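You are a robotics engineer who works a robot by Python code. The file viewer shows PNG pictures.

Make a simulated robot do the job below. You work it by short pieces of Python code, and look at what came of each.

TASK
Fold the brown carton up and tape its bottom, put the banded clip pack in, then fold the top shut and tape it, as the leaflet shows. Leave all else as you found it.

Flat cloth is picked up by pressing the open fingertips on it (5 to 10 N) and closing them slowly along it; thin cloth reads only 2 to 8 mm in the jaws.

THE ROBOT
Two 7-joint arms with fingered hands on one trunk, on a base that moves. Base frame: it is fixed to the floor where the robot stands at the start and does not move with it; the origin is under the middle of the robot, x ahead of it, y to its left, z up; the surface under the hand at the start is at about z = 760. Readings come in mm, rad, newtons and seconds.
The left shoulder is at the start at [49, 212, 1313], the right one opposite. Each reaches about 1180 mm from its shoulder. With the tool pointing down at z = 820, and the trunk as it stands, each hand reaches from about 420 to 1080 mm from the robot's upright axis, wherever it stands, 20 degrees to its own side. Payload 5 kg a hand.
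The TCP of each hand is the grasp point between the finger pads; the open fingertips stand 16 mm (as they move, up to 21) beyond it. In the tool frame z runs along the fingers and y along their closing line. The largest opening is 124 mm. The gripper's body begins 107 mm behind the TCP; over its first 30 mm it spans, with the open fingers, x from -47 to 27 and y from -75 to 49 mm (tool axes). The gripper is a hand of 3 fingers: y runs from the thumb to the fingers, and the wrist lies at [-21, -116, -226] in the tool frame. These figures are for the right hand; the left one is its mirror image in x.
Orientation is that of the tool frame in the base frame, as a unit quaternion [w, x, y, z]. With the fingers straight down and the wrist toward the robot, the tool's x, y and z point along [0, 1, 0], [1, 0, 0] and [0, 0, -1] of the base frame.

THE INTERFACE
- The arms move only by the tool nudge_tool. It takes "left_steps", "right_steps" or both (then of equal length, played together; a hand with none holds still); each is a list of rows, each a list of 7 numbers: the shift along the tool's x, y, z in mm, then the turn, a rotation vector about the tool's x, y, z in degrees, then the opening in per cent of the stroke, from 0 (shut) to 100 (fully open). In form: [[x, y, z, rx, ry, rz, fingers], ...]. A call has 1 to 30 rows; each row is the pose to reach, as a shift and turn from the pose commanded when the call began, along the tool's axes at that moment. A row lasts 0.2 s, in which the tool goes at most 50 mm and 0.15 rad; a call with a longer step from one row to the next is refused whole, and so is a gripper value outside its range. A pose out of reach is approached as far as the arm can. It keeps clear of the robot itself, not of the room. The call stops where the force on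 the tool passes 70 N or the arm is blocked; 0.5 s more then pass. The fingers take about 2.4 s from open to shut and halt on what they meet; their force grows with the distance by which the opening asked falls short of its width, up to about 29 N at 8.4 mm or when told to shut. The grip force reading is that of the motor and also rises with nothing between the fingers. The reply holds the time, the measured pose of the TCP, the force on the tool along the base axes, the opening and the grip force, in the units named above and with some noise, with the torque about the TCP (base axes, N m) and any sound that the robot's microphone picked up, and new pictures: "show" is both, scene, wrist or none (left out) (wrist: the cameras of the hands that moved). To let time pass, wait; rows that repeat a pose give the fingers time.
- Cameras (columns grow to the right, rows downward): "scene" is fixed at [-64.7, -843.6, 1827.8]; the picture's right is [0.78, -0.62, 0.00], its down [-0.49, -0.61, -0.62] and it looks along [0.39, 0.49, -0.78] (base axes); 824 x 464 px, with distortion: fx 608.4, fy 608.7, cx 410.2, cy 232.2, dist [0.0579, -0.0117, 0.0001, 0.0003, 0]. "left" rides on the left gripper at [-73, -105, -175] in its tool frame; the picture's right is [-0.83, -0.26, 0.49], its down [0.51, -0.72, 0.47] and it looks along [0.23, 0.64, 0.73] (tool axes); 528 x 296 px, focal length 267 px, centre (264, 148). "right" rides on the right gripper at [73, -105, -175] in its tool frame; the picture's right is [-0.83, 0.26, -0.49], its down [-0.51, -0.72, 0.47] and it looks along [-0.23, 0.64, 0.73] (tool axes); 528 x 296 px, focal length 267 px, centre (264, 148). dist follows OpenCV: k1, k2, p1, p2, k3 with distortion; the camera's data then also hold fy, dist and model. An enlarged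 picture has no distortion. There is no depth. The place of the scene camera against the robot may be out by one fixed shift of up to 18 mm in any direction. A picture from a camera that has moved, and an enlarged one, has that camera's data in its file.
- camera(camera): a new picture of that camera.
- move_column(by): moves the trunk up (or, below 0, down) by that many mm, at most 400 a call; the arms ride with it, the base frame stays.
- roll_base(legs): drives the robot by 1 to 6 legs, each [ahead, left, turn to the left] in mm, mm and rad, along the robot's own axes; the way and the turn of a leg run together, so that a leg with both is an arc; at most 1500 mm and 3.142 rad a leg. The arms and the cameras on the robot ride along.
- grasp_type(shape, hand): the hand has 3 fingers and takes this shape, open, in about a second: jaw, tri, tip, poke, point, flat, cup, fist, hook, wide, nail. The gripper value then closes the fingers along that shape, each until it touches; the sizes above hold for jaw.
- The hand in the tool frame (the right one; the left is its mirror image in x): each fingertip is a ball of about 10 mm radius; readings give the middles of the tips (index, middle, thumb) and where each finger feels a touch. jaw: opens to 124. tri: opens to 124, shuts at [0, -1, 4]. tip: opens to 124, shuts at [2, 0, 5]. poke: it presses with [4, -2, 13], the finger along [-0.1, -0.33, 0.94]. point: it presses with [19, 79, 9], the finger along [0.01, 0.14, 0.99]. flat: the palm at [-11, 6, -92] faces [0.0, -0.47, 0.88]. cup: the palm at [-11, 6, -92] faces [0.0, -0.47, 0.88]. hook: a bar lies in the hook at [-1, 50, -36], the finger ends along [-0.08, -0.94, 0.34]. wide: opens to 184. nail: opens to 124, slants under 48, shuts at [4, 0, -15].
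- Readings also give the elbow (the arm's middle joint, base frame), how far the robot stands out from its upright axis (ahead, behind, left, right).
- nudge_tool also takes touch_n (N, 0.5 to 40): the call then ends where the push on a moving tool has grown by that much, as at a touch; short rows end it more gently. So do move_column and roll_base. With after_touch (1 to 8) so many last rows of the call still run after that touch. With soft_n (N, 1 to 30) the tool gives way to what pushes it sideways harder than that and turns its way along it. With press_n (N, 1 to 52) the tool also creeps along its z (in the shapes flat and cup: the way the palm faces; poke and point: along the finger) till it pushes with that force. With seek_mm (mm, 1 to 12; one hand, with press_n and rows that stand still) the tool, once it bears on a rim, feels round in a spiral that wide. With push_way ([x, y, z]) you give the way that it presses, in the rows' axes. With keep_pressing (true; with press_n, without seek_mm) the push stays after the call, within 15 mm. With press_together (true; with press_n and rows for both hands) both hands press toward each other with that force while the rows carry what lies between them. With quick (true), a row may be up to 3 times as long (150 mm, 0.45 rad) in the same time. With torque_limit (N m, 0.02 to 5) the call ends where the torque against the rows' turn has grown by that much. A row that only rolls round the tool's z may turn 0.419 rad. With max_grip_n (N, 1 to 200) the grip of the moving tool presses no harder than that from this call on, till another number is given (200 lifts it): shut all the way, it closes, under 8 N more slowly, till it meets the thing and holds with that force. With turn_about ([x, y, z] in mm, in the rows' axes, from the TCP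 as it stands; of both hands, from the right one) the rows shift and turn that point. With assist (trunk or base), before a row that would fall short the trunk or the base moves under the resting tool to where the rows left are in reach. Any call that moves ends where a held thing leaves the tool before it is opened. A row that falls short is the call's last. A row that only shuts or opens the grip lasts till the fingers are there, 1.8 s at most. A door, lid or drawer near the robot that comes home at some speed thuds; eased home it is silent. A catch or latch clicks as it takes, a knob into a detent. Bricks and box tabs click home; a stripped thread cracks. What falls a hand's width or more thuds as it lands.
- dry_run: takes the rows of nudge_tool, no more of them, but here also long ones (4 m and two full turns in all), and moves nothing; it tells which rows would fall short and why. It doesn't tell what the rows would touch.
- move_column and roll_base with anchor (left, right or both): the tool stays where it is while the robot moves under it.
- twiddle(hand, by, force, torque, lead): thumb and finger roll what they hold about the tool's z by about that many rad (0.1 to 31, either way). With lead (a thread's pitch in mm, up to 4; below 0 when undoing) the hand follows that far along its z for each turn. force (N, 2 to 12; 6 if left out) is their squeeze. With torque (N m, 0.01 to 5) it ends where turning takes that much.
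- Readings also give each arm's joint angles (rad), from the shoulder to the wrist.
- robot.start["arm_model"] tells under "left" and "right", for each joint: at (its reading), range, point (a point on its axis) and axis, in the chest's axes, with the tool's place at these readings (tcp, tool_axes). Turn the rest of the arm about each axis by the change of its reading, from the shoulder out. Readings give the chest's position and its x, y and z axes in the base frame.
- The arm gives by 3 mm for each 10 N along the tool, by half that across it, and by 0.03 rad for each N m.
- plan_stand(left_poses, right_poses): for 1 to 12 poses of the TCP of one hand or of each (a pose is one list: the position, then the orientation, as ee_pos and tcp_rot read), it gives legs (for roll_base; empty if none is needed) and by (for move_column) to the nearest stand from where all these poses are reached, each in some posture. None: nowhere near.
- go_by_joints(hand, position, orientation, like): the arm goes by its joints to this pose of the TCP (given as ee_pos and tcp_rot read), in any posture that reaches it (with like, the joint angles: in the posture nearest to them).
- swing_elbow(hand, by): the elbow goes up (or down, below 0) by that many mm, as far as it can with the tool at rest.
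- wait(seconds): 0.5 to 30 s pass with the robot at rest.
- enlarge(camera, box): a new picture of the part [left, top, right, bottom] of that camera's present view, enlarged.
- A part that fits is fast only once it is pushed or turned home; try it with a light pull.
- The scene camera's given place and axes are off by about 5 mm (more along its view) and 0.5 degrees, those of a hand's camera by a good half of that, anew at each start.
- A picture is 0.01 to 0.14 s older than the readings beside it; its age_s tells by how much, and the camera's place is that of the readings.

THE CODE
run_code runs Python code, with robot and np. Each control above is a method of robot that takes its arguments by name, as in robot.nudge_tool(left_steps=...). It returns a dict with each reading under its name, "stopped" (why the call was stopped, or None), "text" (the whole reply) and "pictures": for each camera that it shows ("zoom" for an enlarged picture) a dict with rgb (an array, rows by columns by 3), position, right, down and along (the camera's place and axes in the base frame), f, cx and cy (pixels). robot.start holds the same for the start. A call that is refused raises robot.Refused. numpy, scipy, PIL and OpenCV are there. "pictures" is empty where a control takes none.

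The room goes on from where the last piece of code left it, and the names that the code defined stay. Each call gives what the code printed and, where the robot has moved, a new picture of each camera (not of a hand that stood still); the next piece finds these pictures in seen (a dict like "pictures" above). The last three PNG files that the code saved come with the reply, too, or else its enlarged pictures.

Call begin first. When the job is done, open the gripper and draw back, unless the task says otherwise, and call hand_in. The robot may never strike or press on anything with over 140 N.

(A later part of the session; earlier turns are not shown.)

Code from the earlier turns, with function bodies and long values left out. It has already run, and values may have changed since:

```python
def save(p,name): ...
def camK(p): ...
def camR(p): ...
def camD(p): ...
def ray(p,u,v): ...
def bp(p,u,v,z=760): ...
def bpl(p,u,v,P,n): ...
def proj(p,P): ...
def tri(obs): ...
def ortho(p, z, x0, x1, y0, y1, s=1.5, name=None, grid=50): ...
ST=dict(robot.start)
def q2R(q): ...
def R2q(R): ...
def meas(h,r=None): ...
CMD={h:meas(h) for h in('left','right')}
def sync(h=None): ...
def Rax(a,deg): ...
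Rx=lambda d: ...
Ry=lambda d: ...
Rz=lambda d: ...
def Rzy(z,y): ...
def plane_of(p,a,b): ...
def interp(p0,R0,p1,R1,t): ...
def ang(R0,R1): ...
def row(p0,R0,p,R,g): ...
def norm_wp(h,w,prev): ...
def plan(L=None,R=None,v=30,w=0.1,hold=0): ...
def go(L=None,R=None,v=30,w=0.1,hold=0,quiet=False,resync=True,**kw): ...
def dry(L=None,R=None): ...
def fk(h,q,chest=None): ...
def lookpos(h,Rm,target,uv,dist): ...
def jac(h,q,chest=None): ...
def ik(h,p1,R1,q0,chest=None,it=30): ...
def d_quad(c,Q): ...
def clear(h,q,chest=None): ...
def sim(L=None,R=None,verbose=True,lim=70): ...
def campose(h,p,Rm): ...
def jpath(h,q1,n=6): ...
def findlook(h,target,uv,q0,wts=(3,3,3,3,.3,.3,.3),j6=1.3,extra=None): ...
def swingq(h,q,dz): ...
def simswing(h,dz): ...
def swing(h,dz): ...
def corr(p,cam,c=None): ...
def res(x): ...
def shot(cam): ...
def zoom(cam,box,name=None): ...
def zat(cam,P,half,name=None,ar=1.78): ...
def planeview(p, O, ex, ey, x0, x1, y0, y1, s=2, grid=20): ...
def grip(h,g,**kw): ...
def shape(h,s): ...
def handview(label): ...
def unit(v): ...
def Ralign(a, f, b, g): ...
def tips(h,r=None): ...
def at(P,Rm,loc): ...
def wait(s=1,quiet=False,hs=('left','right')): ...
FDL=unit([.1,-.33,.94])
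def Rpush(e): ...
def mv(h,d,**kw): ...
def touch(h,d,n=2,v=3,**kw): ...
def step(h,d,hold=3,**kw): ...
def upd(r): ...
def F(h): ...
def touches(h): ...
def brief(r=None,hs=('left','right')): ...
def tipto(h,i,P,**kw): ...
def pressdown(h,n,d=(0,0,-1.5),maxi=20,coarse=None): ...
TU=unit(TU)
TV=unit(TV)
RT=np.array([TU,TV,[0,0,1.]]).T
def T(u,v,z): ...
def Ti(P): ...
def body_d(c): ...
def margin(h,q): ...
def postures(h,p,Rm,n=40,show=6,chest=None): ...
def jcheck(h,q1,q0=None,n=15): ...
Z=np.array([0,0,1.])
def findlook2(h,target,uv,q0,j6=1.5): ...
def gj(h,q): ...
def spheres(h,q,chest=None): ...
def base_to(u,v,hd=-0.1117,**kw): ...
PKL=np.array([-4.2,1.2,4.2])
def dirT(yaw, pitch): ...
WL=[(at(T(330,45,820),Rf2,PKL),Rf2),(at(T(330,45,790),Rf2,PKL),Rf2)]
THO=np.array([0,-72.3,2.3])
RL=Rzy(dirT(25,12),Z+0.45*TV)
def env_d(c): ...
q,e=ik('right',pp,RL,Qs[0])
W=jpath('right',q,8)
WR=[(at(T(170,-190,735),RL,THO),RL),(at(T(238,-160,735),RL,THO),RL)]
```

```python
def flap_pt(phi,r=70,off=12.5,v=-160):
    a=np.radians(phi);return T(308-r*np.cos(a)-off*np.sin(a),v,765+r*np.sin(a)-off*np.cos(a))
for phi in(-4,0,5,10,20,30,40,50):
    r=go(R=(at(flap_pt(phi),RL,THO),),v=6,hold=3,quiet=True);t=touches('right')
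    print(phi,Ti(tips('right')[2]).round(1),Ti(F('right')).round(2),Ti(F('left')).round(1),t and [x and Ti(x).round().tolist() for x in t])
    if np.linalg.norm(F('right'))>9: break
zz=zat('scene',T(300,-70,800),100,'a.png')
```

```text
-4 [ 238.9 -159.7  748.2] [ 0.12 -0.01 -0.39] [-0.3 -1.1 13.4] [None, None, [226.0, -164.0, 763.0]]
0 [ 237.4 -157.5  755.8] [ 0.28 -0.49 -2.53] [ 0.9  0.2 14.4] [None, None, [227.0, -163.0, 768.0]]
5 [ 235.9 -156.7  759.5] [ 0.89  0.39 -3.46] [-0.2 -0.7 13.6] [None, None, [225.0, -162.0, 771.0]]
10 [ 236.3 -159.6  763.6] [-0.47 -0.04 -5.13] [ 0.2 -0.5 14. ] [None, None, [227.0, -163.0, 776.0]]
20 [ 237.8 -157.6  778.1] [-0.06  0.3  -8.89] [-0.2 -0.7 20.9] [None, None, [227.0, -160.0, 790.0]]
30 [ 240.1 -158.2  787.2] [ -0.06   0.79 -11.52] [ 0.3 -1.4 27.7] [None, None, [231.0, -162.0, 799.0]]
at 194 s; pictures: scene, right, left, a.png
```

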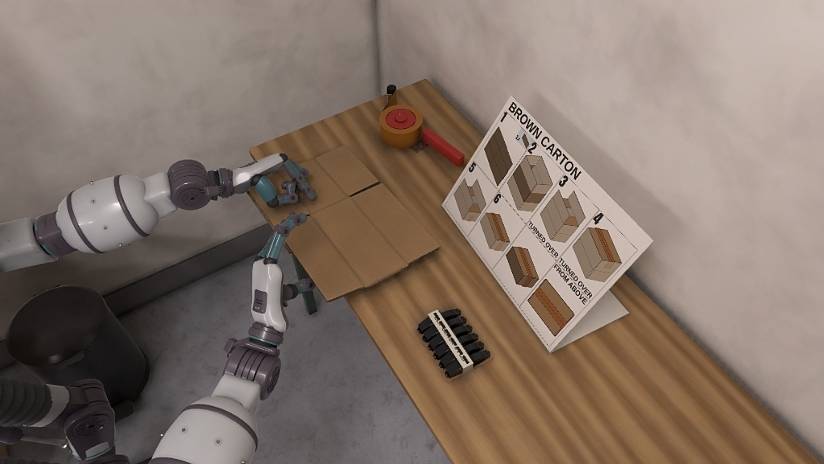

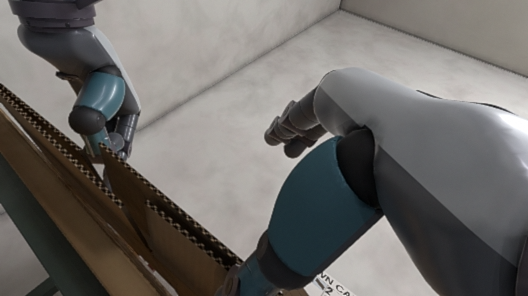

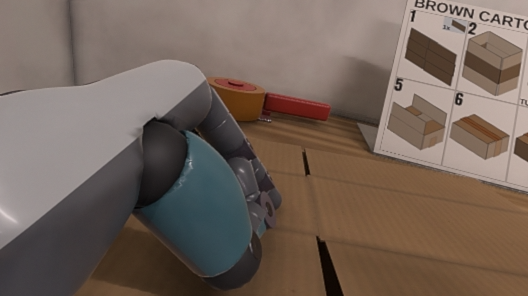

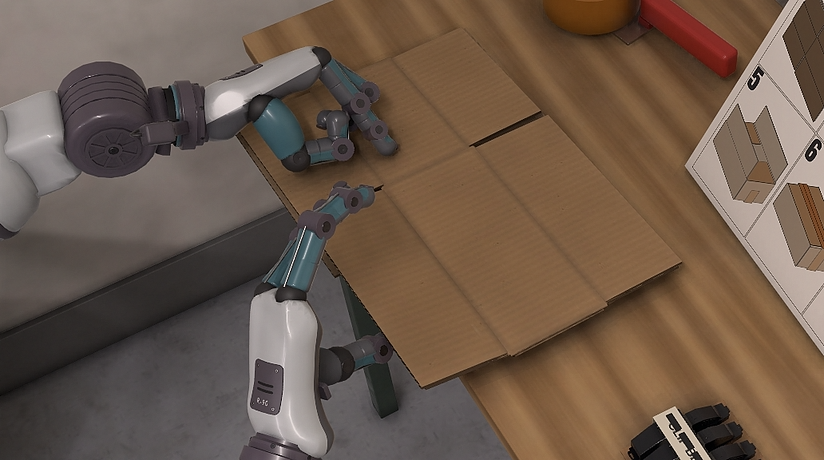

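```python
A1=zat('right',T(222,-40,785),45,'a.png')
for phi in(25,20,15,10,5,0,-6):
    r=go(R=(at(flap_pt(phi),RL,THO),),v=6,hold=3,quiet=True);t=touches('right')
    print(phi,Ti(tips('right')[2]).round(1),Ti(F('right')).round(2),Ti(F('left')).round(1),Ti(tips('left')[0]).round(1),t and [x and Ti(x).round().tolist() for x in t])
A2=zat('right',T(222,-40,775),45,'b.png')
```

```text
25 [ 238.4 -156.8  779.7] [ 0.01  0.64 -9.83] [ 0.4 -0.3 23.4] [328.5  46.2 786.2] [None, None, [232.0, -160.0, 791.0]]
20 [ 237.3 -156.9  776.4] [ 0.4   1.18 -8.45] [ 0.  -0.2 19.6] [328.6  45.3 784.9] [None, None, [232.0, -159.0, 786.0]]
15 [ 236.  -157.8  771.6] [ 1.04  1.64 -6.7 ] [-1.  -1.3 16. ] [328.8  45.6 783.6] [None, None, [230.0, -160.0, 782.0]]
10 [ 237.5 -159.1  764.6] [ 1.22  1.06 -5.27] [-2.9 -2.3 13.1] [329.4  44.9 781.2] [None, None, [230.0, -161.0, 776.0]]
5 [ 237.7 -159.4  762.8] [ 0.55  0.55 -2.34] [-3.8 -3.  13. ] [329.5  45.8 779.9] [None, None, [230.0, -163.0, 773.0]]
0 [ 237.7 -157.3  757.4] [-0.15 -0.12 -0.72] [-4.  -2.7 12.5] [329.6  45.8 779.8] [None, None, [229.0, -161.0, 769.0]]
-6 [ 239.4 -159.4  746.8] [ 0.01  0.14 -0.26] [-3.8 -2.6 12.7] [329.6  45.9 779.8] None
at 206 s; pictures: scene, right, left, a.png, b.png
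```

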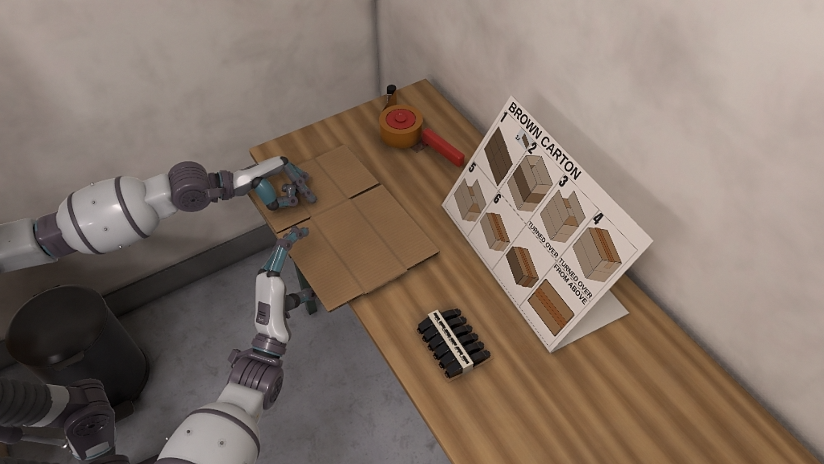

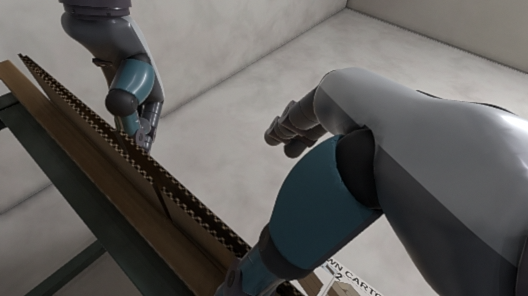

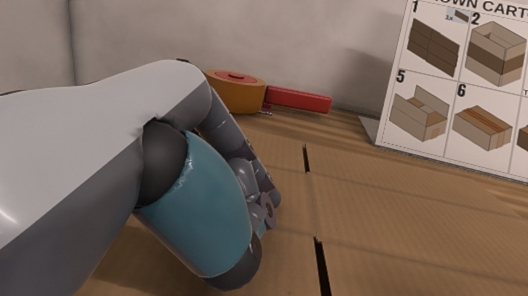

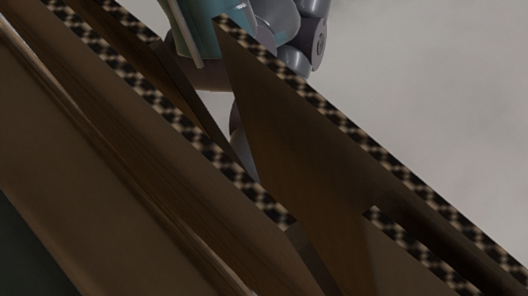

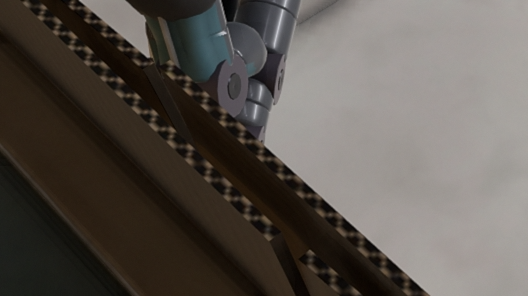

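```python
mv('right',-110*TU-40*TV,quiet=True)
RU=Rzy(dirT(20,0),-Z)
pp=at(T(140,-130,760),RU,THO);q,e=ik('right',pp,RU,[0.43,0.85,-0.98,2.15,-0.23,-0.74,-1.82]);print(q,e);jcheck('right',q)
W=jpath('right',q,8);sim(L=(None,),R=W,lim=100)
```

```text
[ 0.405  0.638 -1.107  1.951 -0.506 -0.84  -1.973] 0.041624261780781394
{'table': (123, 'tip', np.float64(1.0)), 'carton': (64, 'tip', np.float64(1.0)), 'other': (122, 'tip', np.float64(0.21))}
tcp(uvz) [[129.0, -171.0, 812.0], [117.0, -129.0, 770.0], [108.0, -104.0, 731.0], [104.0, -93.0, 699.0], [106.0, -93.0, 677.0], [114.0, -102.0, 668.0], [125.0, -115.0, 671.0], [138.0, -131.0, 688.0]]
left rows 32 err 0.1 q [ 0.24  0.22 -0.12  1.82  0.28 -0.42  0.76] elbow [-306.  251.  844.] {'table': (4, 'tip', 0), 'carton': (-10, 'tip', 0)}
right rows 32 err 0.0 q [ 0.47  0.66 -1.19  1.95 -0.51 -0.87 -1.91] elbow [-321. -545.  920.] {'carton': (64, 'tip', 31)}
arm-arm (121, 'cam', 'tip', 5)
at 207 s; pictures: scene, right
```

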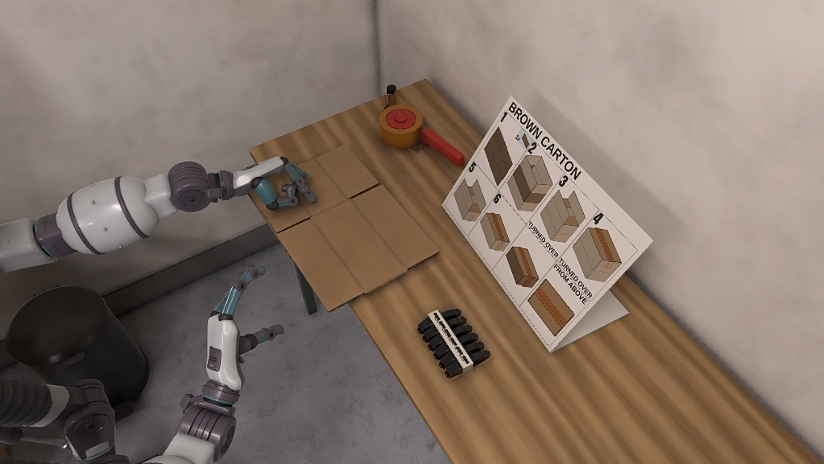

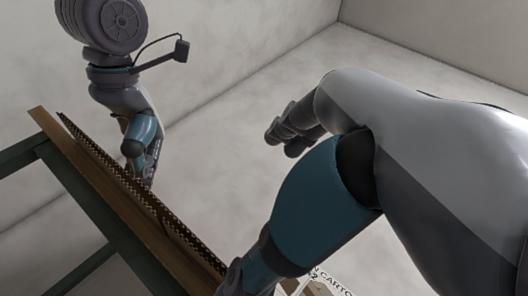

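```python
r=go(R=W)
mv('left',[0,0,20],quiet=True);tipto('left',0,T(322,-45,792));pressdown('left',14,coarse=12)
print(Ti(tips('left')),Ti(tips('right')))
A=zat('right',T(225,-60,768),60,'a.png');zz=zat('scene',T(300,-70,770),100,'b.png')
```

```text
right p [ 122.1 -144.9  687.8] z [ 0.97  0.24 -0.  ] y [-0.  0. -1.] F [0.5 0.8 0.8] T [-0.04, 0.03, -0.03] w 122.4 g 0.0 err [-0.3  0.5  0.1] touch None
STOPPED: stopped in row 4 (left hand): the force on the tool changed by as much as was asked; the commanded pose now lies on the row's line, as far along as th
left p [308.  -75.1 780.9] z [ 0.47 -0.63 -0.62] y [0.88 0.33 0.33] F [-0.3  0.   1.3] T [0.02, -0.01, -0.02] w 0.0 g 0.0 err [ 0.2 -0.7  3.2] touch [[318.0, -79.9, 771.7], None, None]
left pressed [[310.9, -80.9, 782.4], [277.6, -32.6, 807.0], [279.3, -51.5, 816.3]] [ 0.16 -0.89 14.88] [[318.0, -81.1, 773.1], None, None]
[[318.    -45.777 782.397]
 [279.526  -1.421 807.011]
 [283.335 -20.052 816.299]] [[ 144.683 -137.868  617.586]
 [ 136.864 -114.64   616.212]
 [ 140.024 -130.261  759.797]]
at 222 s; pictures: scene, right, left, a.png, b.png
```

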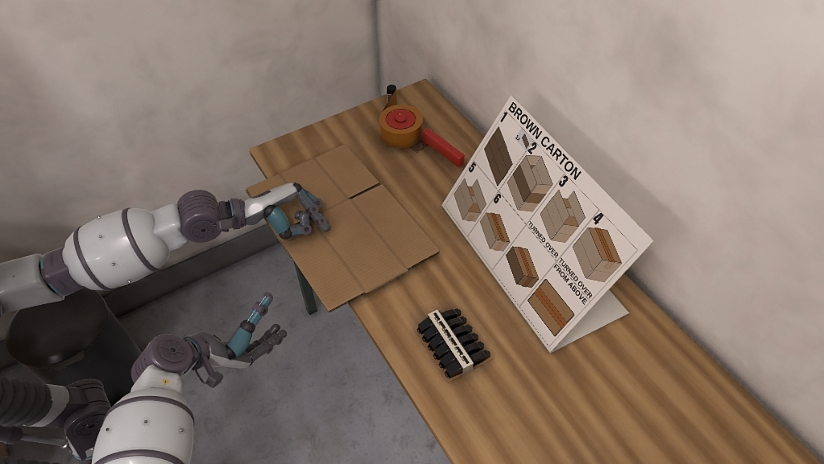

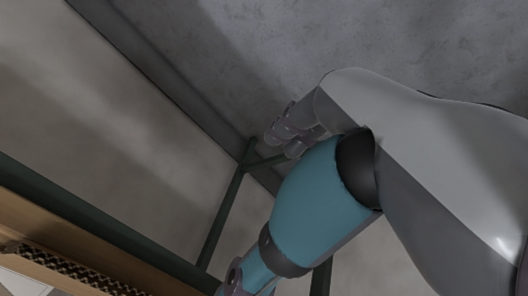

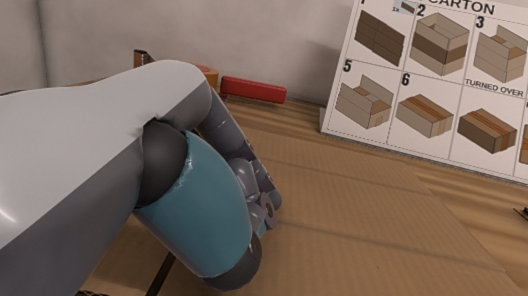

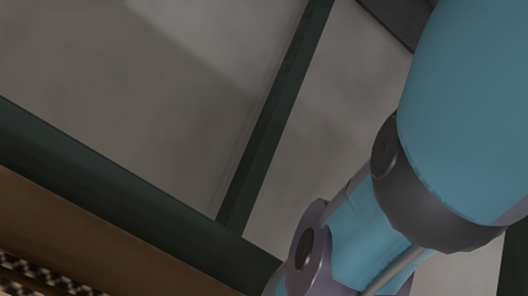

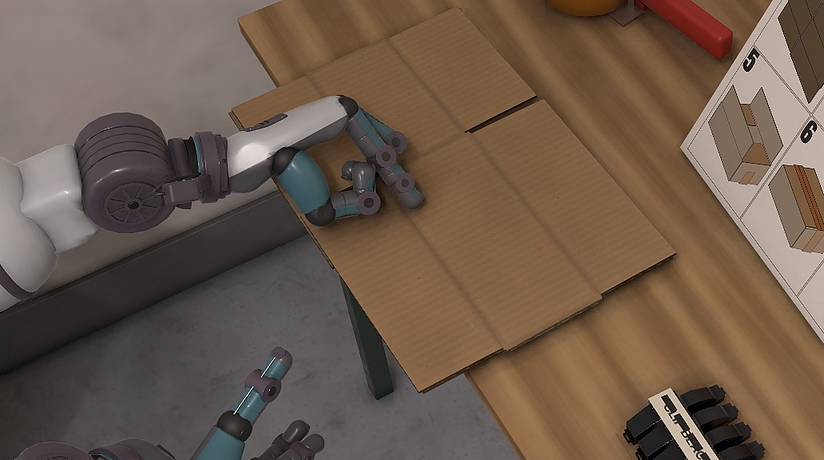

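```python
Rf3=Rzy(dirT(-65,65),dirT(-65,0))
WL=[(CMD['left'][0]+[0,0,25],),(at(T(324,-45,800),Rf3,PKL),Rf3)];sim(L=WL,lim=0);go(L=WL,quiet=True)
tipto('left',0,T(324,-45,792));pressdown('left',14,coarse=12)
go(R=(at(T(185,-95,800),RU,THO),),quiet=True)
A=zat('right',T(225,-60,768),50,'a.png');zz=zat('scene',T(300,-70,770),100,'b.png')
```

```text
left rows 16 err 0.2 q [ 1.79  0.74 -2.2   1.64  0.87  0.24  0.45] elbow [  97.  404. 1248.] {}
left pressed [[311.2, -74.3, 782.9], [321.5, -49.0, 835.5], [302.5, -56.1, 829.1]] [-1.24 -1.06 19.2 ] [[308.2, -81.6, 773.2], None, None]
at 236 s; pictures: scene, right, left, a.png, b.png
```

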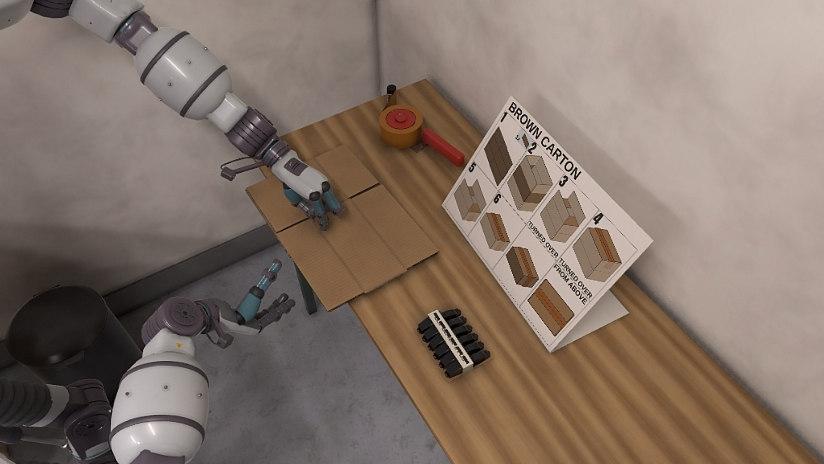

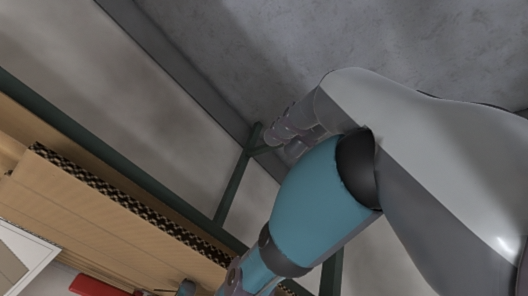

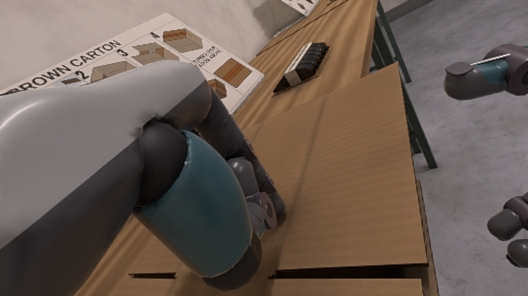

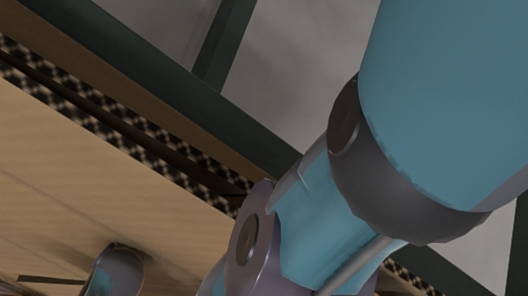

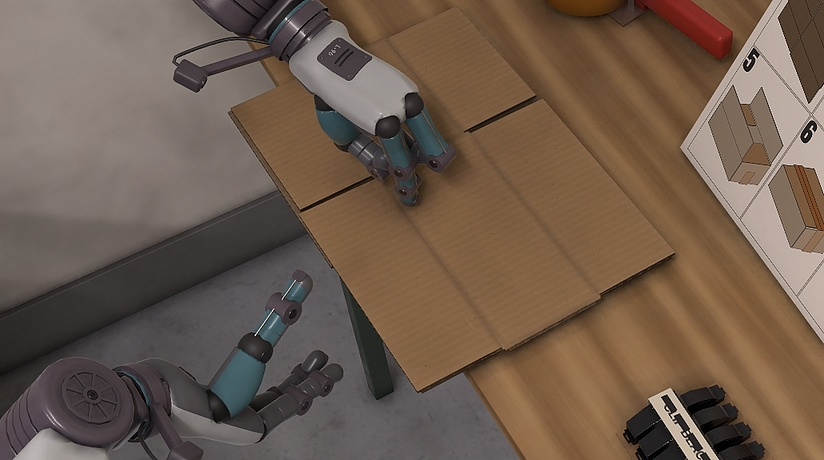

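```python
_go=go
LIM={'wallL':35,'wallB':12,'cab':40,'leaf':12}
def go(L=None,R=None,check=True,**kw):
    if check:
        out=plan(L,R,30,0.12)
        for h in out:
            if len(out[h])<2: continue
            q=np.array(ST[h+'_joint angles'])
            for i,(p,Rm,g) in enumerate(out[h]):
                q,e=ik(h,p,Rm,q)
                if e>8: raise Exception(f'{h} ik error {e:.0f} at row {i} q {q.round(2)}')
                for k,x in clear(h,q).items():
                    if k in LIM and x[0]<LIM[k]: raise Exception(f'{h} too near {k} {x} row {i}')
                    if k=='table' and x[0]<10 and x[1] in('upper','elbow','fore','wrist'): raise Exception(f'{h} too near table {x} row {i}')
    return _go(L=L,R=R,**kw)
print(Ti(bp(zz,333,267,762)),Ti(bp(zz,301,211,772.5)),Ti(bp(zz,418,390,772.5)),Ti(bp(zz,502,348,772.5)),Ti(bp(zz,229,107,766.5)))
print(Ti(bpl(A,247,188,T(221,0,0),TU)))
def tt(h): 
    t=touches(h);return t and [x and Ti(x).round().tolist() for x in t]
def log(h,i): print(h[0],'tip',Ti(tips(h)[i]).round(1),'F',Ti(F(h)).round(1),'w',ST[h+'_width'],'g',ST[h+'_grip_force'],tt(h))
go(R=[(at(T(185,-95,738),RU,THO),),(at(T(240,-92,738),RU,THO),)],quiet=True,hold=2);log('right',2)
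```

```text
[222.628 -63.591 762.   ] [222.693   4.729 772.5  ] [ 227.641 -230.004  772.5  ] [ 310.396 -230.498  772.5  ] [216.932 172.044 766.5  ]
[221.    -74.712 763.594]
r tip [240.7 -93.5 739.1] F [ 0.3 -0.1 -0.2] w 122.3 g 0.0 None
at 237 s; pictures: scene, right
```

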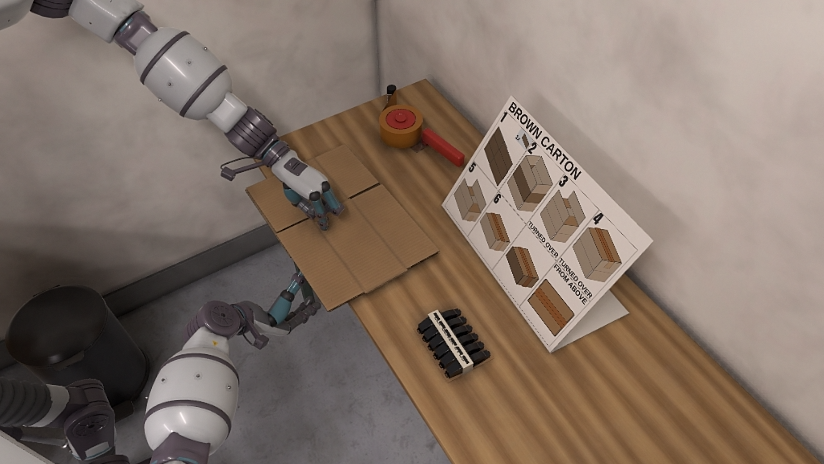

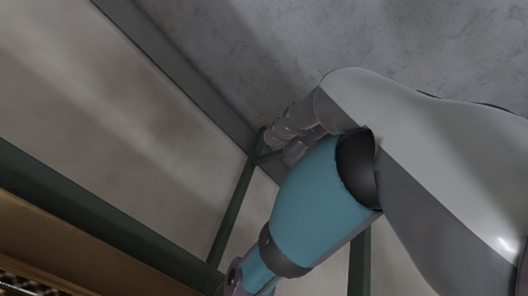

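```python
for z in(748,756,764,772,778,783):
    go(R=(at(T(241,-90,z),RU,THO),),quiet=True,hold=2,v=5);log('right',2);log('left',0)
    if abs(F('right')[2])>17: break
A=zat('left',T(225,-60,775),70,'a.png')
```

```text
r tip [241.2 -89.6 748.3] F [-0.1 -0.1  0.2] w 122.3 g 0.1 None
l tip [318.6 -38.6 781.7] F [-6.3 -1.1 19.4] w 0.0 g 0.1 [[317.0, -47.0, 773.0], None, None]
r tip [242.4 -89.6 752.9] F [-0.1 -0.1 -3. ] w 118.7 g 0.1 [None, None, [250.0, -93.0, 765.0]]
l tip [319.3 -39.2 783.5] F [-5.9  1.  19.1] w 0.0 g 0.0 [[319.0, -48.0, 773.0], None, None]
r tip [241.4 -90.4 760.9] F [-1.2 -1.9 -6.9] w 113.8 g 0.1 [None, None, [242.0, -95.0, 772.0]]
l tip [319.8 -41.4 782. ] F [-2.8 -0.5 18.4] w 0.0 g 0.1 [[319.0, -49.0, 773.0], None, None]
r tip [240.  -91.3 761.1] F [-3.3 -1.4 -8.1] w 110.8 g 0.0 [None, None, [242.0, -94.0, 772.0]]
l tip [320.3 -39.3 780.6] F [ 1.  -2.  18.5] w 0.0 g 0.0 [[320.0, -49.0, 773.0], None, None]
r tip [241.4 -90.9 762.2] F [-4.7 -1.  -8. ] w 109.0 g 0.1 [None, None, [243.0, -96.0, 772.0]]
l tip [319.5 -40.  783.3] F [ 1.6 -1.5 18.2] w 0.0 g 0.1 [[319.0, -47.0, 774.0], None, None]
r tip [241.7 -90.4 760.6] F [ -4.5  -0.1 -10.5] w 109.0 g 0.1 [None, None, [244.0, -95.0, 772.0]]
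l tip [319.9 -40.2 783.6] F [ 2.4 -2.8 19.1] w 0.0 g 0.1 [[319.0, -48.0, 773.0], None, None]
at 246 s; pictures: scene, right, left, a.png
```

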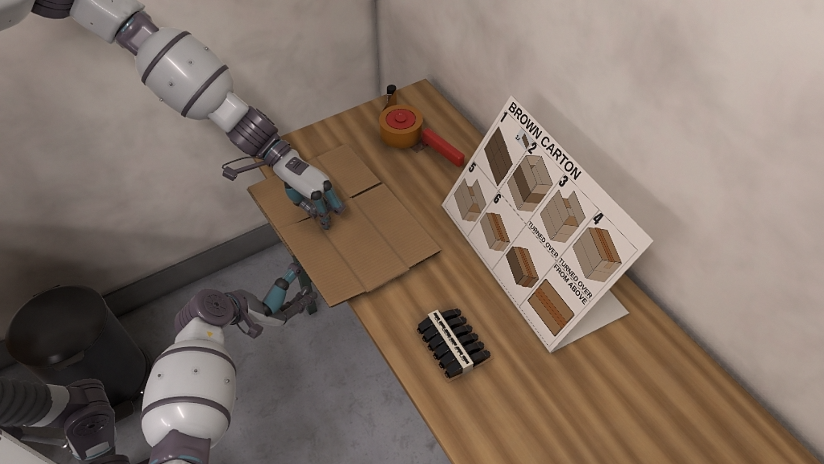

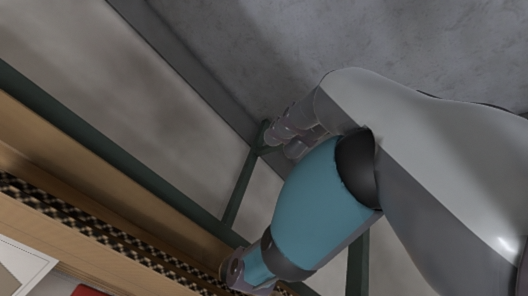

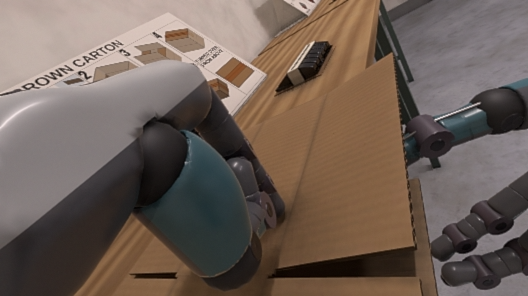

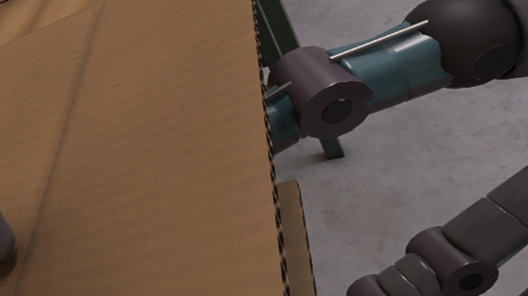

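```python
for i in range(8):
    step('right',[0,0,5],hold=2);log('right',2);print('   ',ST['right_fingertips'][2],Ti(F('left')).round(1),(meas('right')[0]-CMD['right'][0]).round(1))
    if abs(F('right')[2])>20 or tips('right')[2][2]>778: break
A=zat('left',T(225,-60,775),70,'a.png')
```

```text
r tip [241.6 -90.6 765.1] F [ -4.8   1.3 -12.8] w 106.7 g 0.0 [None, None, [244.0, -96.0, 777.0]]
    [1.7, -52.8, 4.5] [ 3.6 -2.1 21.7] [-2.   0.6 -3.4]
r tip [241.8 -91.3 766.4] F [ -3.9   1.8 -13.9] w 104.8 g 0.1 [None, None, [241.0, -95.0, 779.0]]
    [2.0, -50.3, 3.7] [ 3.3 -2.3 23. ] [-1.3  0.1 -4.6]
r tip [242.9 -91.4 769.3] F [ -3.8   1.1 -15. ] w 104.5 g 0.1 [None, None, [243.0, -95.0, 781.0]]
    [2.6, -48.4, 4.9] [ 3.6 -1.7 25.5] [-1.6  0.3 -4.8]
r tip [241.2 -92.3 773.4] F [ -3.1   0.9 -16.5] w 105.9 g 0.0 [None, None, [233.0, -95.0, 787.0]]
    [3.5, -47.5, 4.0] [ 3.8 -1.3 28.1] [-2.5  0.8 -4.8]
r tip [241.1 -92.8 777.2] F [ -2.4   1.4 -19.9] w 106.7 g 0.1 [None, None, [235.0, -96.0, 790.0]]
    [2.8, -47.9, 4.1] [ 3.7 -0.3 33.3] [-2.8 -0.5 -6.4]
r tip [242.8 -91.7 783.1] F [ -2.5   1.5 -24.1] w 108.7 g 0.1 [None, None, [242.0, -94.0, 796.0]]
    [2.8, -47.9, 4.1] [ 4.9  0.3 38.4] [-0.8  0.5 -5.5]
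at 254 s; pictures: scene, right, left, a.png
```

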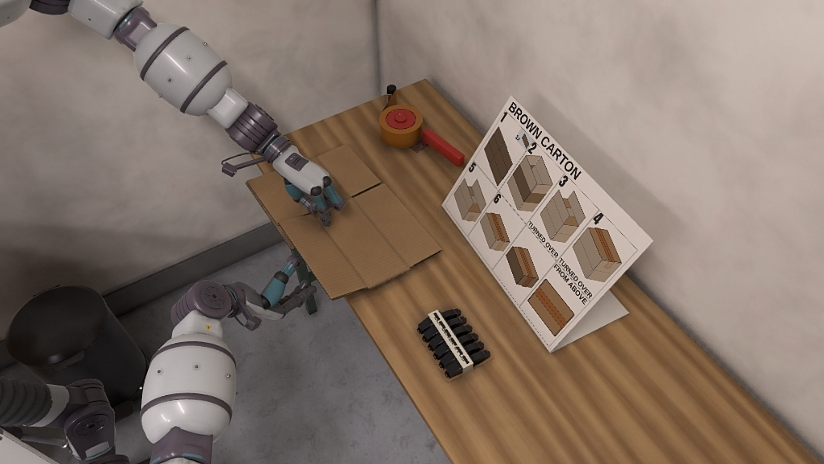

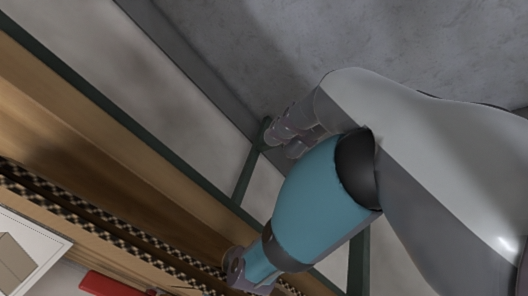

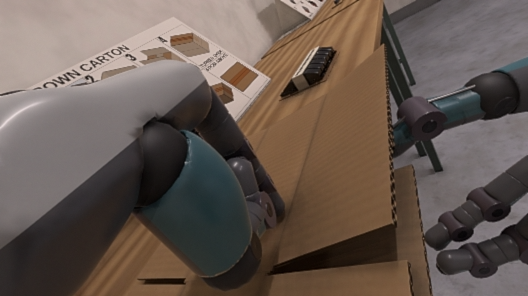

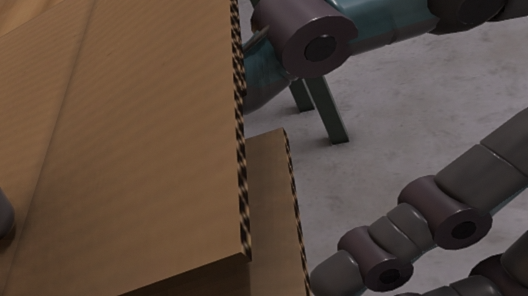

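```python
print(Ti(bpl(A,283,128,T(0,-65,0),TV)),Ti(bpl(A,283,128,T(223,0,0),TU)),Ti(bpl(A,241,251,T(0,2,0),TV)))
print(Ti(tips('left')[0]),tt('left'))
B=zat('right',T(225,-75,780),35,'a.png');zz=zat('scene',T(240,-70,780),35,'b.png')
```

```text
[229.075 -65.    780.955] [223.    -37.203 804.69 ] [232.026   2.    807.846]
[323.349 -39.466 793.948] [[322.0, -47.0, 785.0], None, None]
at 255 s; pictures: a.png, b.png
```

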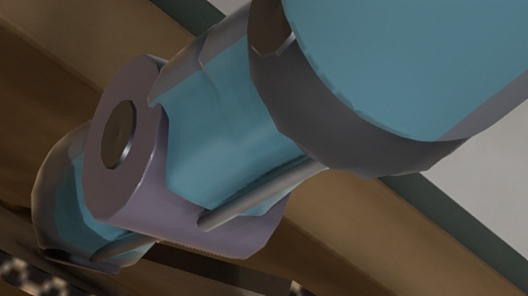

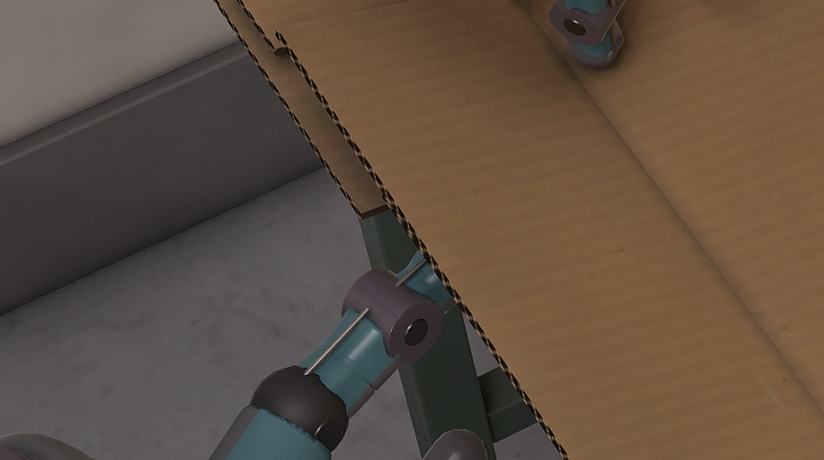

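```python
PL=corr(seen['left'],'left') if 'left' in seen else shot('left')
for n,o in dict(Bl=[(zz,361,215),(A,283,128)],Tl=[(zz,278,33),(A,241,251)],Ts=[(zz,274,51),(PL,408,261)]).items():
    X,e=tri(o);print(n,Ti(X).round(1),e)
z2=zat('scene',T(340,-100,780),90,'a.png');B=zat('right',T(225,-170,790),60,'b.png')
```

```text
Bl [227.8 -58.8 786.2] [0.1, 0.1]
Tl [231.3   4.4 810.9] [0.3, 0.3]
Ts [230.4  12.  794.5] [0.2, 0.2]
at 255 s; pictures: a.png, b.png
```

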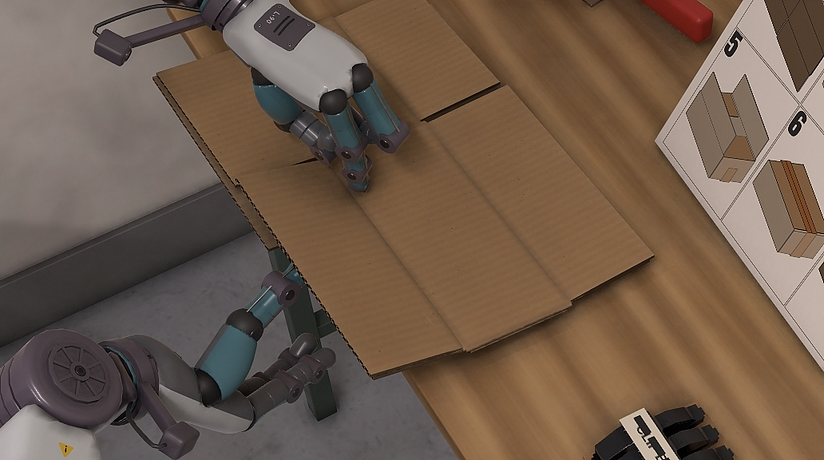

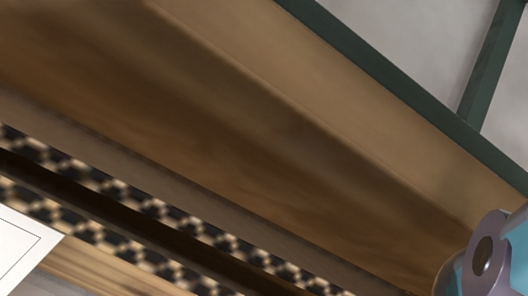

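```python
go(R=(at(T(241,-92,738),RU,THO),),quiet=True,hold=2,v=8);log('right',2);log('left',0)
mv('left',[0,0,40],quiet=True)
Rs=Ralign(FDL,dirT(12,8),[0,1,0],-TV-0.25*Z);print(Rs.T@RT)
WL=[(at(T(230,30,850),Ralign(FDL,dirT(0,45),[0,1,0],-TV),PKL),Ralign(FDL,dirT(0,45),[0,1,0],-TV)),(at(T(215,25,810),Rs,PKL),Rs)]
sim(L=WL,R=(None,),lim=100)
zz=zat('scene',T(300,-30,770),100,'b.png')
```

```text
r tip [240.3 -95.6 742.9] F [-0.1 -0.1 -1.2] w 117.2 g 0.2 None
l tip [321.  -39.3 781.9] F [ 0.1 -2.8 17.4] w 0.0 g 0.0 [[319.0, -47.0, 773.0], None, None]
[[ 0.289 -0.249  0.924]
 [-0.165 -0.964 -0.208]
 [ 0.943 -0.093 -0.32 ]]
left rows 16 err 0.0 q [ 0.81  1.05 -1.26  2.12 -0.41 -0.32 -0.26] elbow [-127.  531. 1080.] {'wallL': (-10, 'elbow', 11), 'table': (45, 'tip', 0), 'carton': (24, 'tip', 15)}
right rows 16 err 0.0 q [ 0.62  0.53 -1.18  1.74 -0.39 -0.8  -1.96] elbow [-247. -496.  903.] {'table': (23, 'tip', 15), 'carton': (11, 'tip', 15)}
arm-arm (88, 'knuckle', 'wrist', 15)
at 259 s; pictures: scene, right, left, b.png
```

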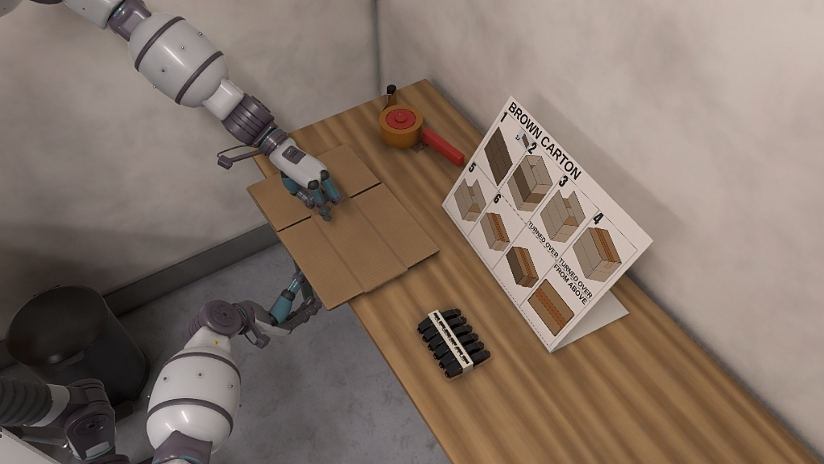

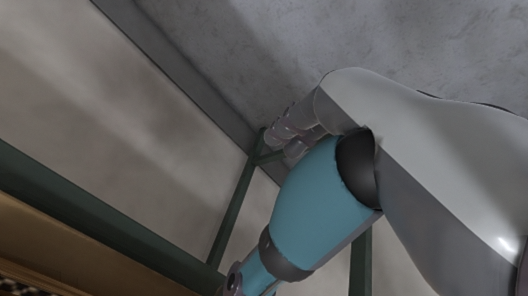

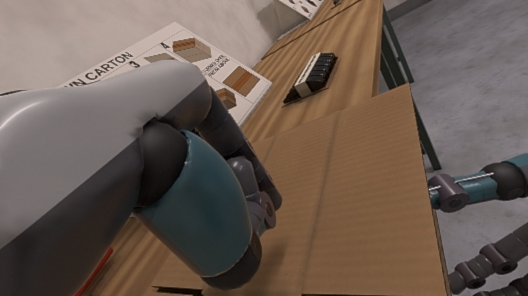

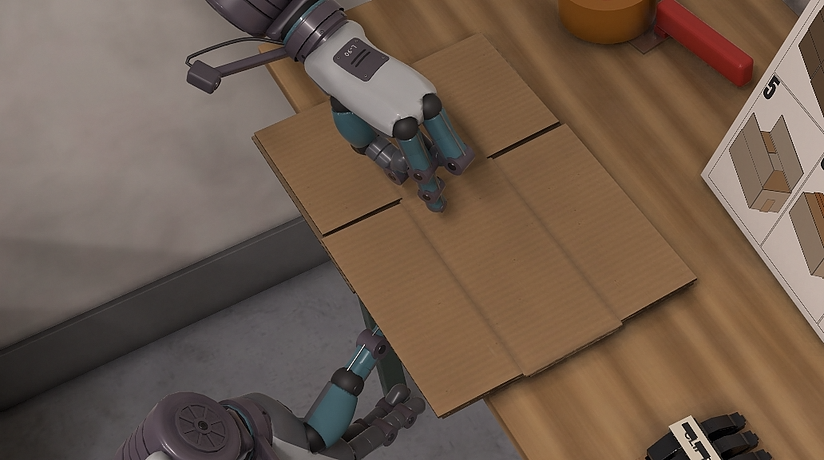

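```python
print(Ti(bp(zz,323,235,772.5)),Ti(bp(zz,439,416,772.5)),Ti(bp(zz,523,373,772.5)),Ti(bp(zz,252,132,766.5)),Ti(bp(zz,401,199,772.5)))
q=simswing('left',-280)
q0=ST['left_joint angles'];ST['left_joint angles']=q;sim(L=WL,R=(None,),lim=100);ST['left_joint angles']=q0
```

```text
[225.609   7.787 772.5  ] [ 228.647 -228.976  772.5  ] [ 311.996 -228.531  772.5  ] [220.367 173.815 766.5  ] [308.647   9.258 772.5  ]
left swing q [ 0.78  0.62 -0.66  1.67 -1.69  0.77  2.32] elbow [-77. 387. 962.] {'wallL': (71, 'elbow'), 'table': (42, 'tip'), 'carton': (28, 'tip')}
left rows 16 err 0.0 q [ 0.26  0.78 -0.54  2.12 -2.45  0.4   1.5 ] elbow [-262.  470.  958.] {'wallL': (42, 'elbow', 10), 'table': (45, 'tip', 0), 'carton': (24, 'tip', 15)}
right rows 16 err 0.0 q [ 0.62  0.53 -1.18  1.74 -0.39 -0.8  -1.96] elbow [-247. -496.  903.] {'table': (23, 'tip', 15), 'carton': (11, 'tip', 15)}
arm-arm (88, 'knuckle', 'wrist', 15)
at 259 s; pictures: none, as the robot has not moved
```

```python
mv('right',[0,0,-8],quiet=True)
base_to(-366,-195,anchor='both');print(Ti(tips('left')[0]),Ti(tips('right')[2]),ST['left_joint angles'],ST['right_joint angles'])
q=simswing('left',-260)
q0=ST['left_joint angles'];ST['left_joint angles']=q;sim(L=WL,R=(None,),lim=100);ST['left_joint angles']=q0
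```

```text
base [-366. -197.    0.] [-386.1, -154.6, -0.119] None [-357.2, -156.4, 1320.1]
[325.168 -43.718 814.015] [240.358 -88.9   730.798] [1.873, 0.859, -2.299, 1.625, 0.611, 0.367, 0.688] [0.635, 0.337, -1.215, 1.616, -0.44, -0.864, -1.97]
left swing q [ 0.81  0.81 -0.71  1.63 -1.38  0.74  2.11] elbow [ -96.  357. 1015.] {'table': (42, 'tip'), 'carton': (28, 'tip')}
left rows 16 err 0.0 q [ 0.21  0.99 -0.48  2.07 -2.    0.23  1.19] elbow [-274.  442. 1037.] {'wallL': (95, 'elbow', 11), 'table': (47, 'tip', 0), 'carton': (24, 'tip', 15)}
right rows 16 err 0.0 q [ 0.64  0.34 -1.22  1.62 -0.44 -0.87 -1.97] elbow [-231. -511.  875.] {'table': (23, 'tip', 15), 'carton': (18, 'tip', 0)}
arm-arm (90, 'knuckle', 'wrist', 15)
at 266 s; pictures: scene, right
```

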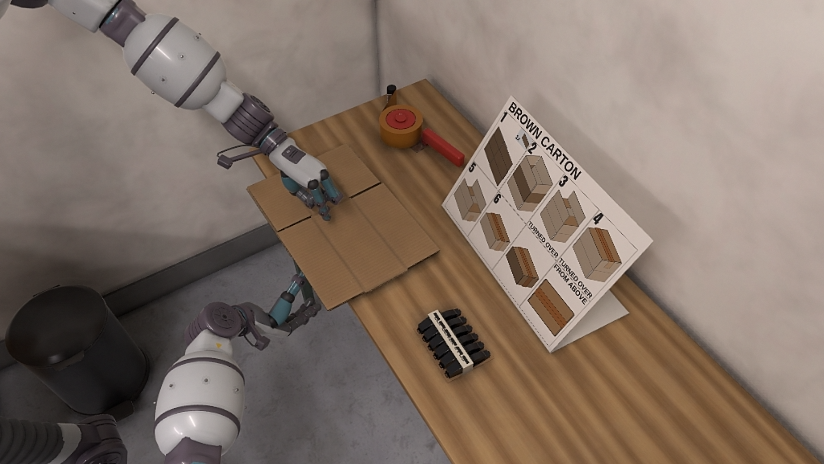

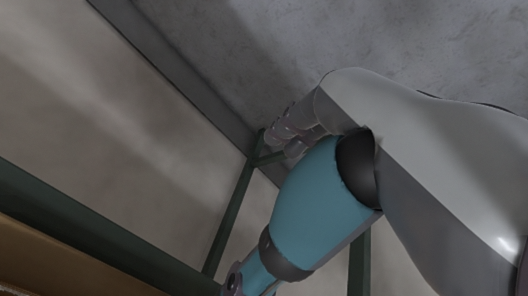

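```python
sim(L=WL,lim=100)
go(R=(at(T(243,-125,733),RU,THO),),quiet=True)
r=go(L=WL);print(ST['left_joint angles'],Ti(ST['left_elbow']));print(Ti(tips('left')))
tipto('left',0,T(238,24,795));print(Ti(tips('left')))
zz=zat('scene',T(240,0,770),50,'b.png')
```

```text
left rows 16 err 0.2 q [ 0.46  1.15 -0.84  2.07  0.07 -0.08 -0.77] elbow [-215.  469. 1098.] {'wallL': (57, 'elbow', 12), 'table': (47, 'tip', 0), 'carton': (24, 'tip', 15)}
left p [213.2   1.7 816.6] z [ 0.93 -0.2  -0.32] y [-0.27 -0.94 -0.21] F [-0.3  0.   0.8] T [0.02, 0.01, 0.03] w 0.0 g 0.1 err [-0.8  0.   1.1] touch None
[0.485, 1.162, -0.871, 2.077, -0.045, -0.086, -0.641] [-260.12   442.154 1103.8  ]
[[214.443  24.693 810.317]
 [162.373  30.445 846.946]
 [162.798  36.234 825.424]]
[[238.695  24.694 794.618]
 [186.611  30.406 831.234]
 [187.031  36.17  809.705]]
at 274 s; pictures: scene, right, left, b.png
```

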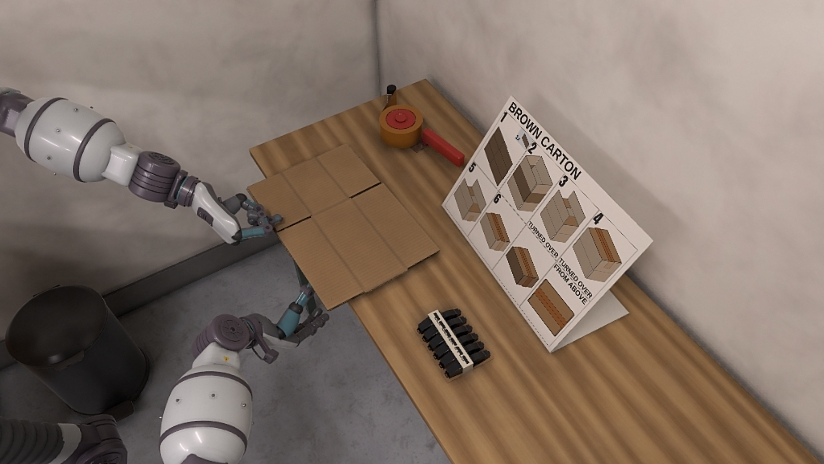

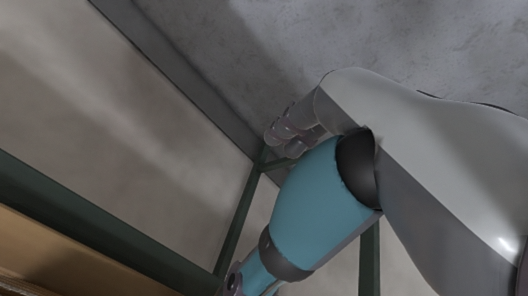

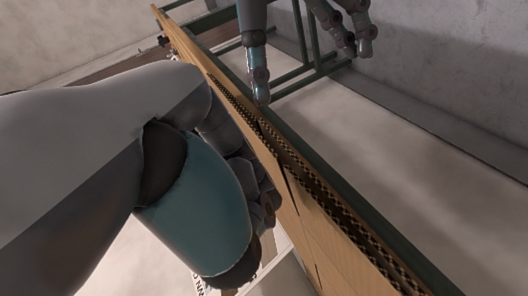

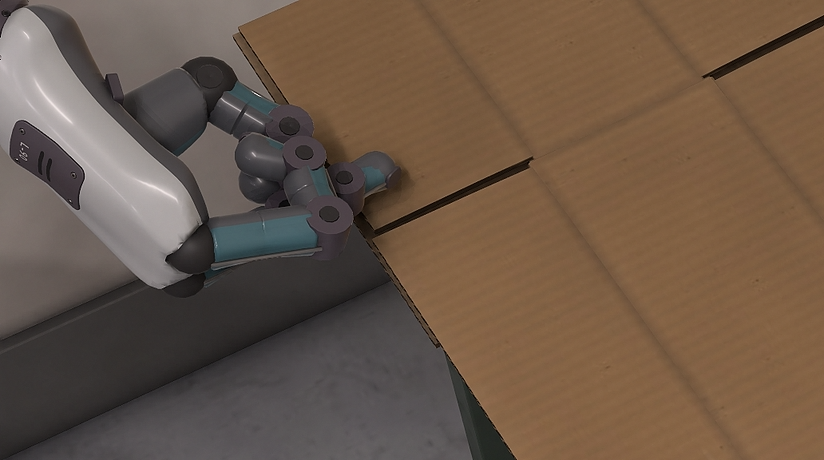

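```python
mv('left',-70*TU+25*Z,quiet=True);shape('left','point');wait(1.5,True);print(ST['left_fingertips'])
PTL=np.array(ST['left_fingertips'][0]);PDL=unit([0,.36,.93])
Rs=Ralign(PDL,dirT(10,7),[0,1,0],-TV-0.2*Z)
WL=[(at(T(190,24,815),Rs,PTL),Rs),(at(T(254,24,800),Rs,PTL),Rs)]
sim(L=WL,R=(None,),lim=100)
```

```text
[[-17.2, 72.1, 3.2], [14.2, -8.4, -69.2], [-22.3, 35.8, -31.9]]
left rows 10 err 0.2 q [-0.02  0.5  -0.24  2.12 -0.63 -0.41 -0.74] elbow [-404.  284.  905.] {'wallL': (86, 'elbow', 0), 'table': (34, 'tip', 9), 'cab': (33, 'elbow', 6), 'carton': (15, 'tip', 9)}
right rows 10 err 0.0 q [ 0.63  0.4  -1.21  1.66 -0.42 -0.84 -1.97] elbow [-239. -541.  884.] {'table': (21, 'tip', 9), 'carton': (16, 'tip', 9)}
arm-arm (110, 'knuckle', 'wrist', 0)
at 280 s; pictures: scene, left
```

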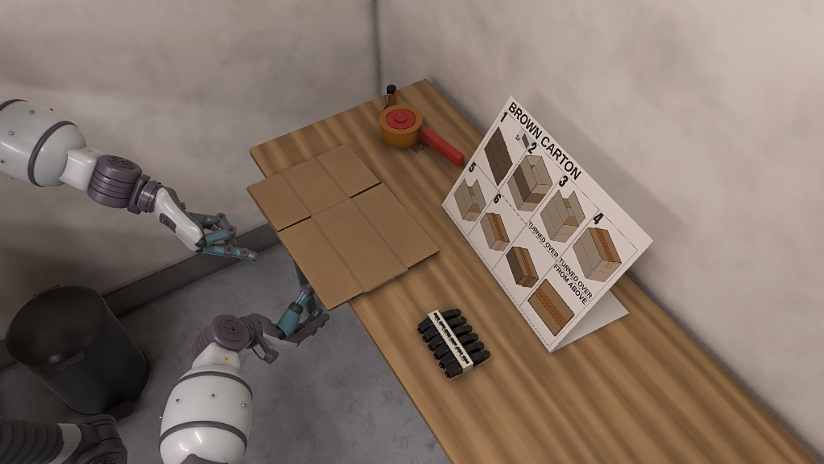

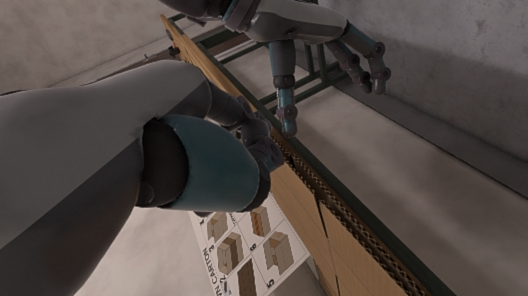

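```python
WL=[(at(T(245,24,825),Rs,PTL),Rs),(at(T(254,24,800),Rs,PTL),Rs)]
sim(L=WL,R=(None,),lim=100);go(L=WL,hold=2,quiet=True);print(ST['left_fingertips'])
tipto('left',0,T(253,23,790));print(Ti(tips('left')))
go(R=(at(T(239,-92,742),RU,THO),),quiet=True,hold=2);log('right',2)
for i in range(8):
    step('left',[0,0,-2],hold=2);log('left',0)
    if F('left')[2]>1.5: break
zz=zat('scene',T(240,0,770),50,'b.png')
```

```text
left rows 9 err 0.2 q [-0.01  0.51 -0.25  2.12 -0.66 -0.42 -0.7 ] elbow [-400.  290.  908.] {'wallL': (86, 'elbow', 0), 'table': (34, 'tip', 8), 'carton': (15, 'tip', 8)}
right rows 9 err 0.0 q [ 0.63  0.4  -1.21  1.66 -0.42 -0.84 -1.97] elbow [-239. -541.  884.] {'table': (21, 'tip', 8), 'carton': (16, 'tip', 8)}
arm-arm (112, 'knuckle', 'wrist', 0)
[[-17.2, 72.1, 3.2], [14.2, -8.4, -69.2], [-22.3, 35.8, -31.9]]
[[251.665  21.935 789.697]
 [155.45   46.217 843.186]
 [203.074  35.474 795.293]]
r tip [239.5 -93.6 740.3] F [ 0.4 -0.3 -0.1] w 116.7 g 0.2 None
l tip [252.   22.5 788.4] F [ 0. -0.  0.] w 0.0 g 0.2 None
l tip [252.   22.8 787. ] F [0.1 0.1 0.1] w 0.0 g 0.1 None
l tip [251.4  22.6 784.8] F [-0.  -0.1 -0.4] w 0.0 g 0.1 None
l tip [251.3  22.1 782.9] F [0.1 0.1 0.5] w 0.0 g 0.0 None
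l tip [249.1  19.  779.6] F [-0.3  0.7  1.9] w 119.1 g 0.1 [[233.0, 6.0, 771.0], None, None]
at 290 s; pictures: scene, right, left, b.png
```

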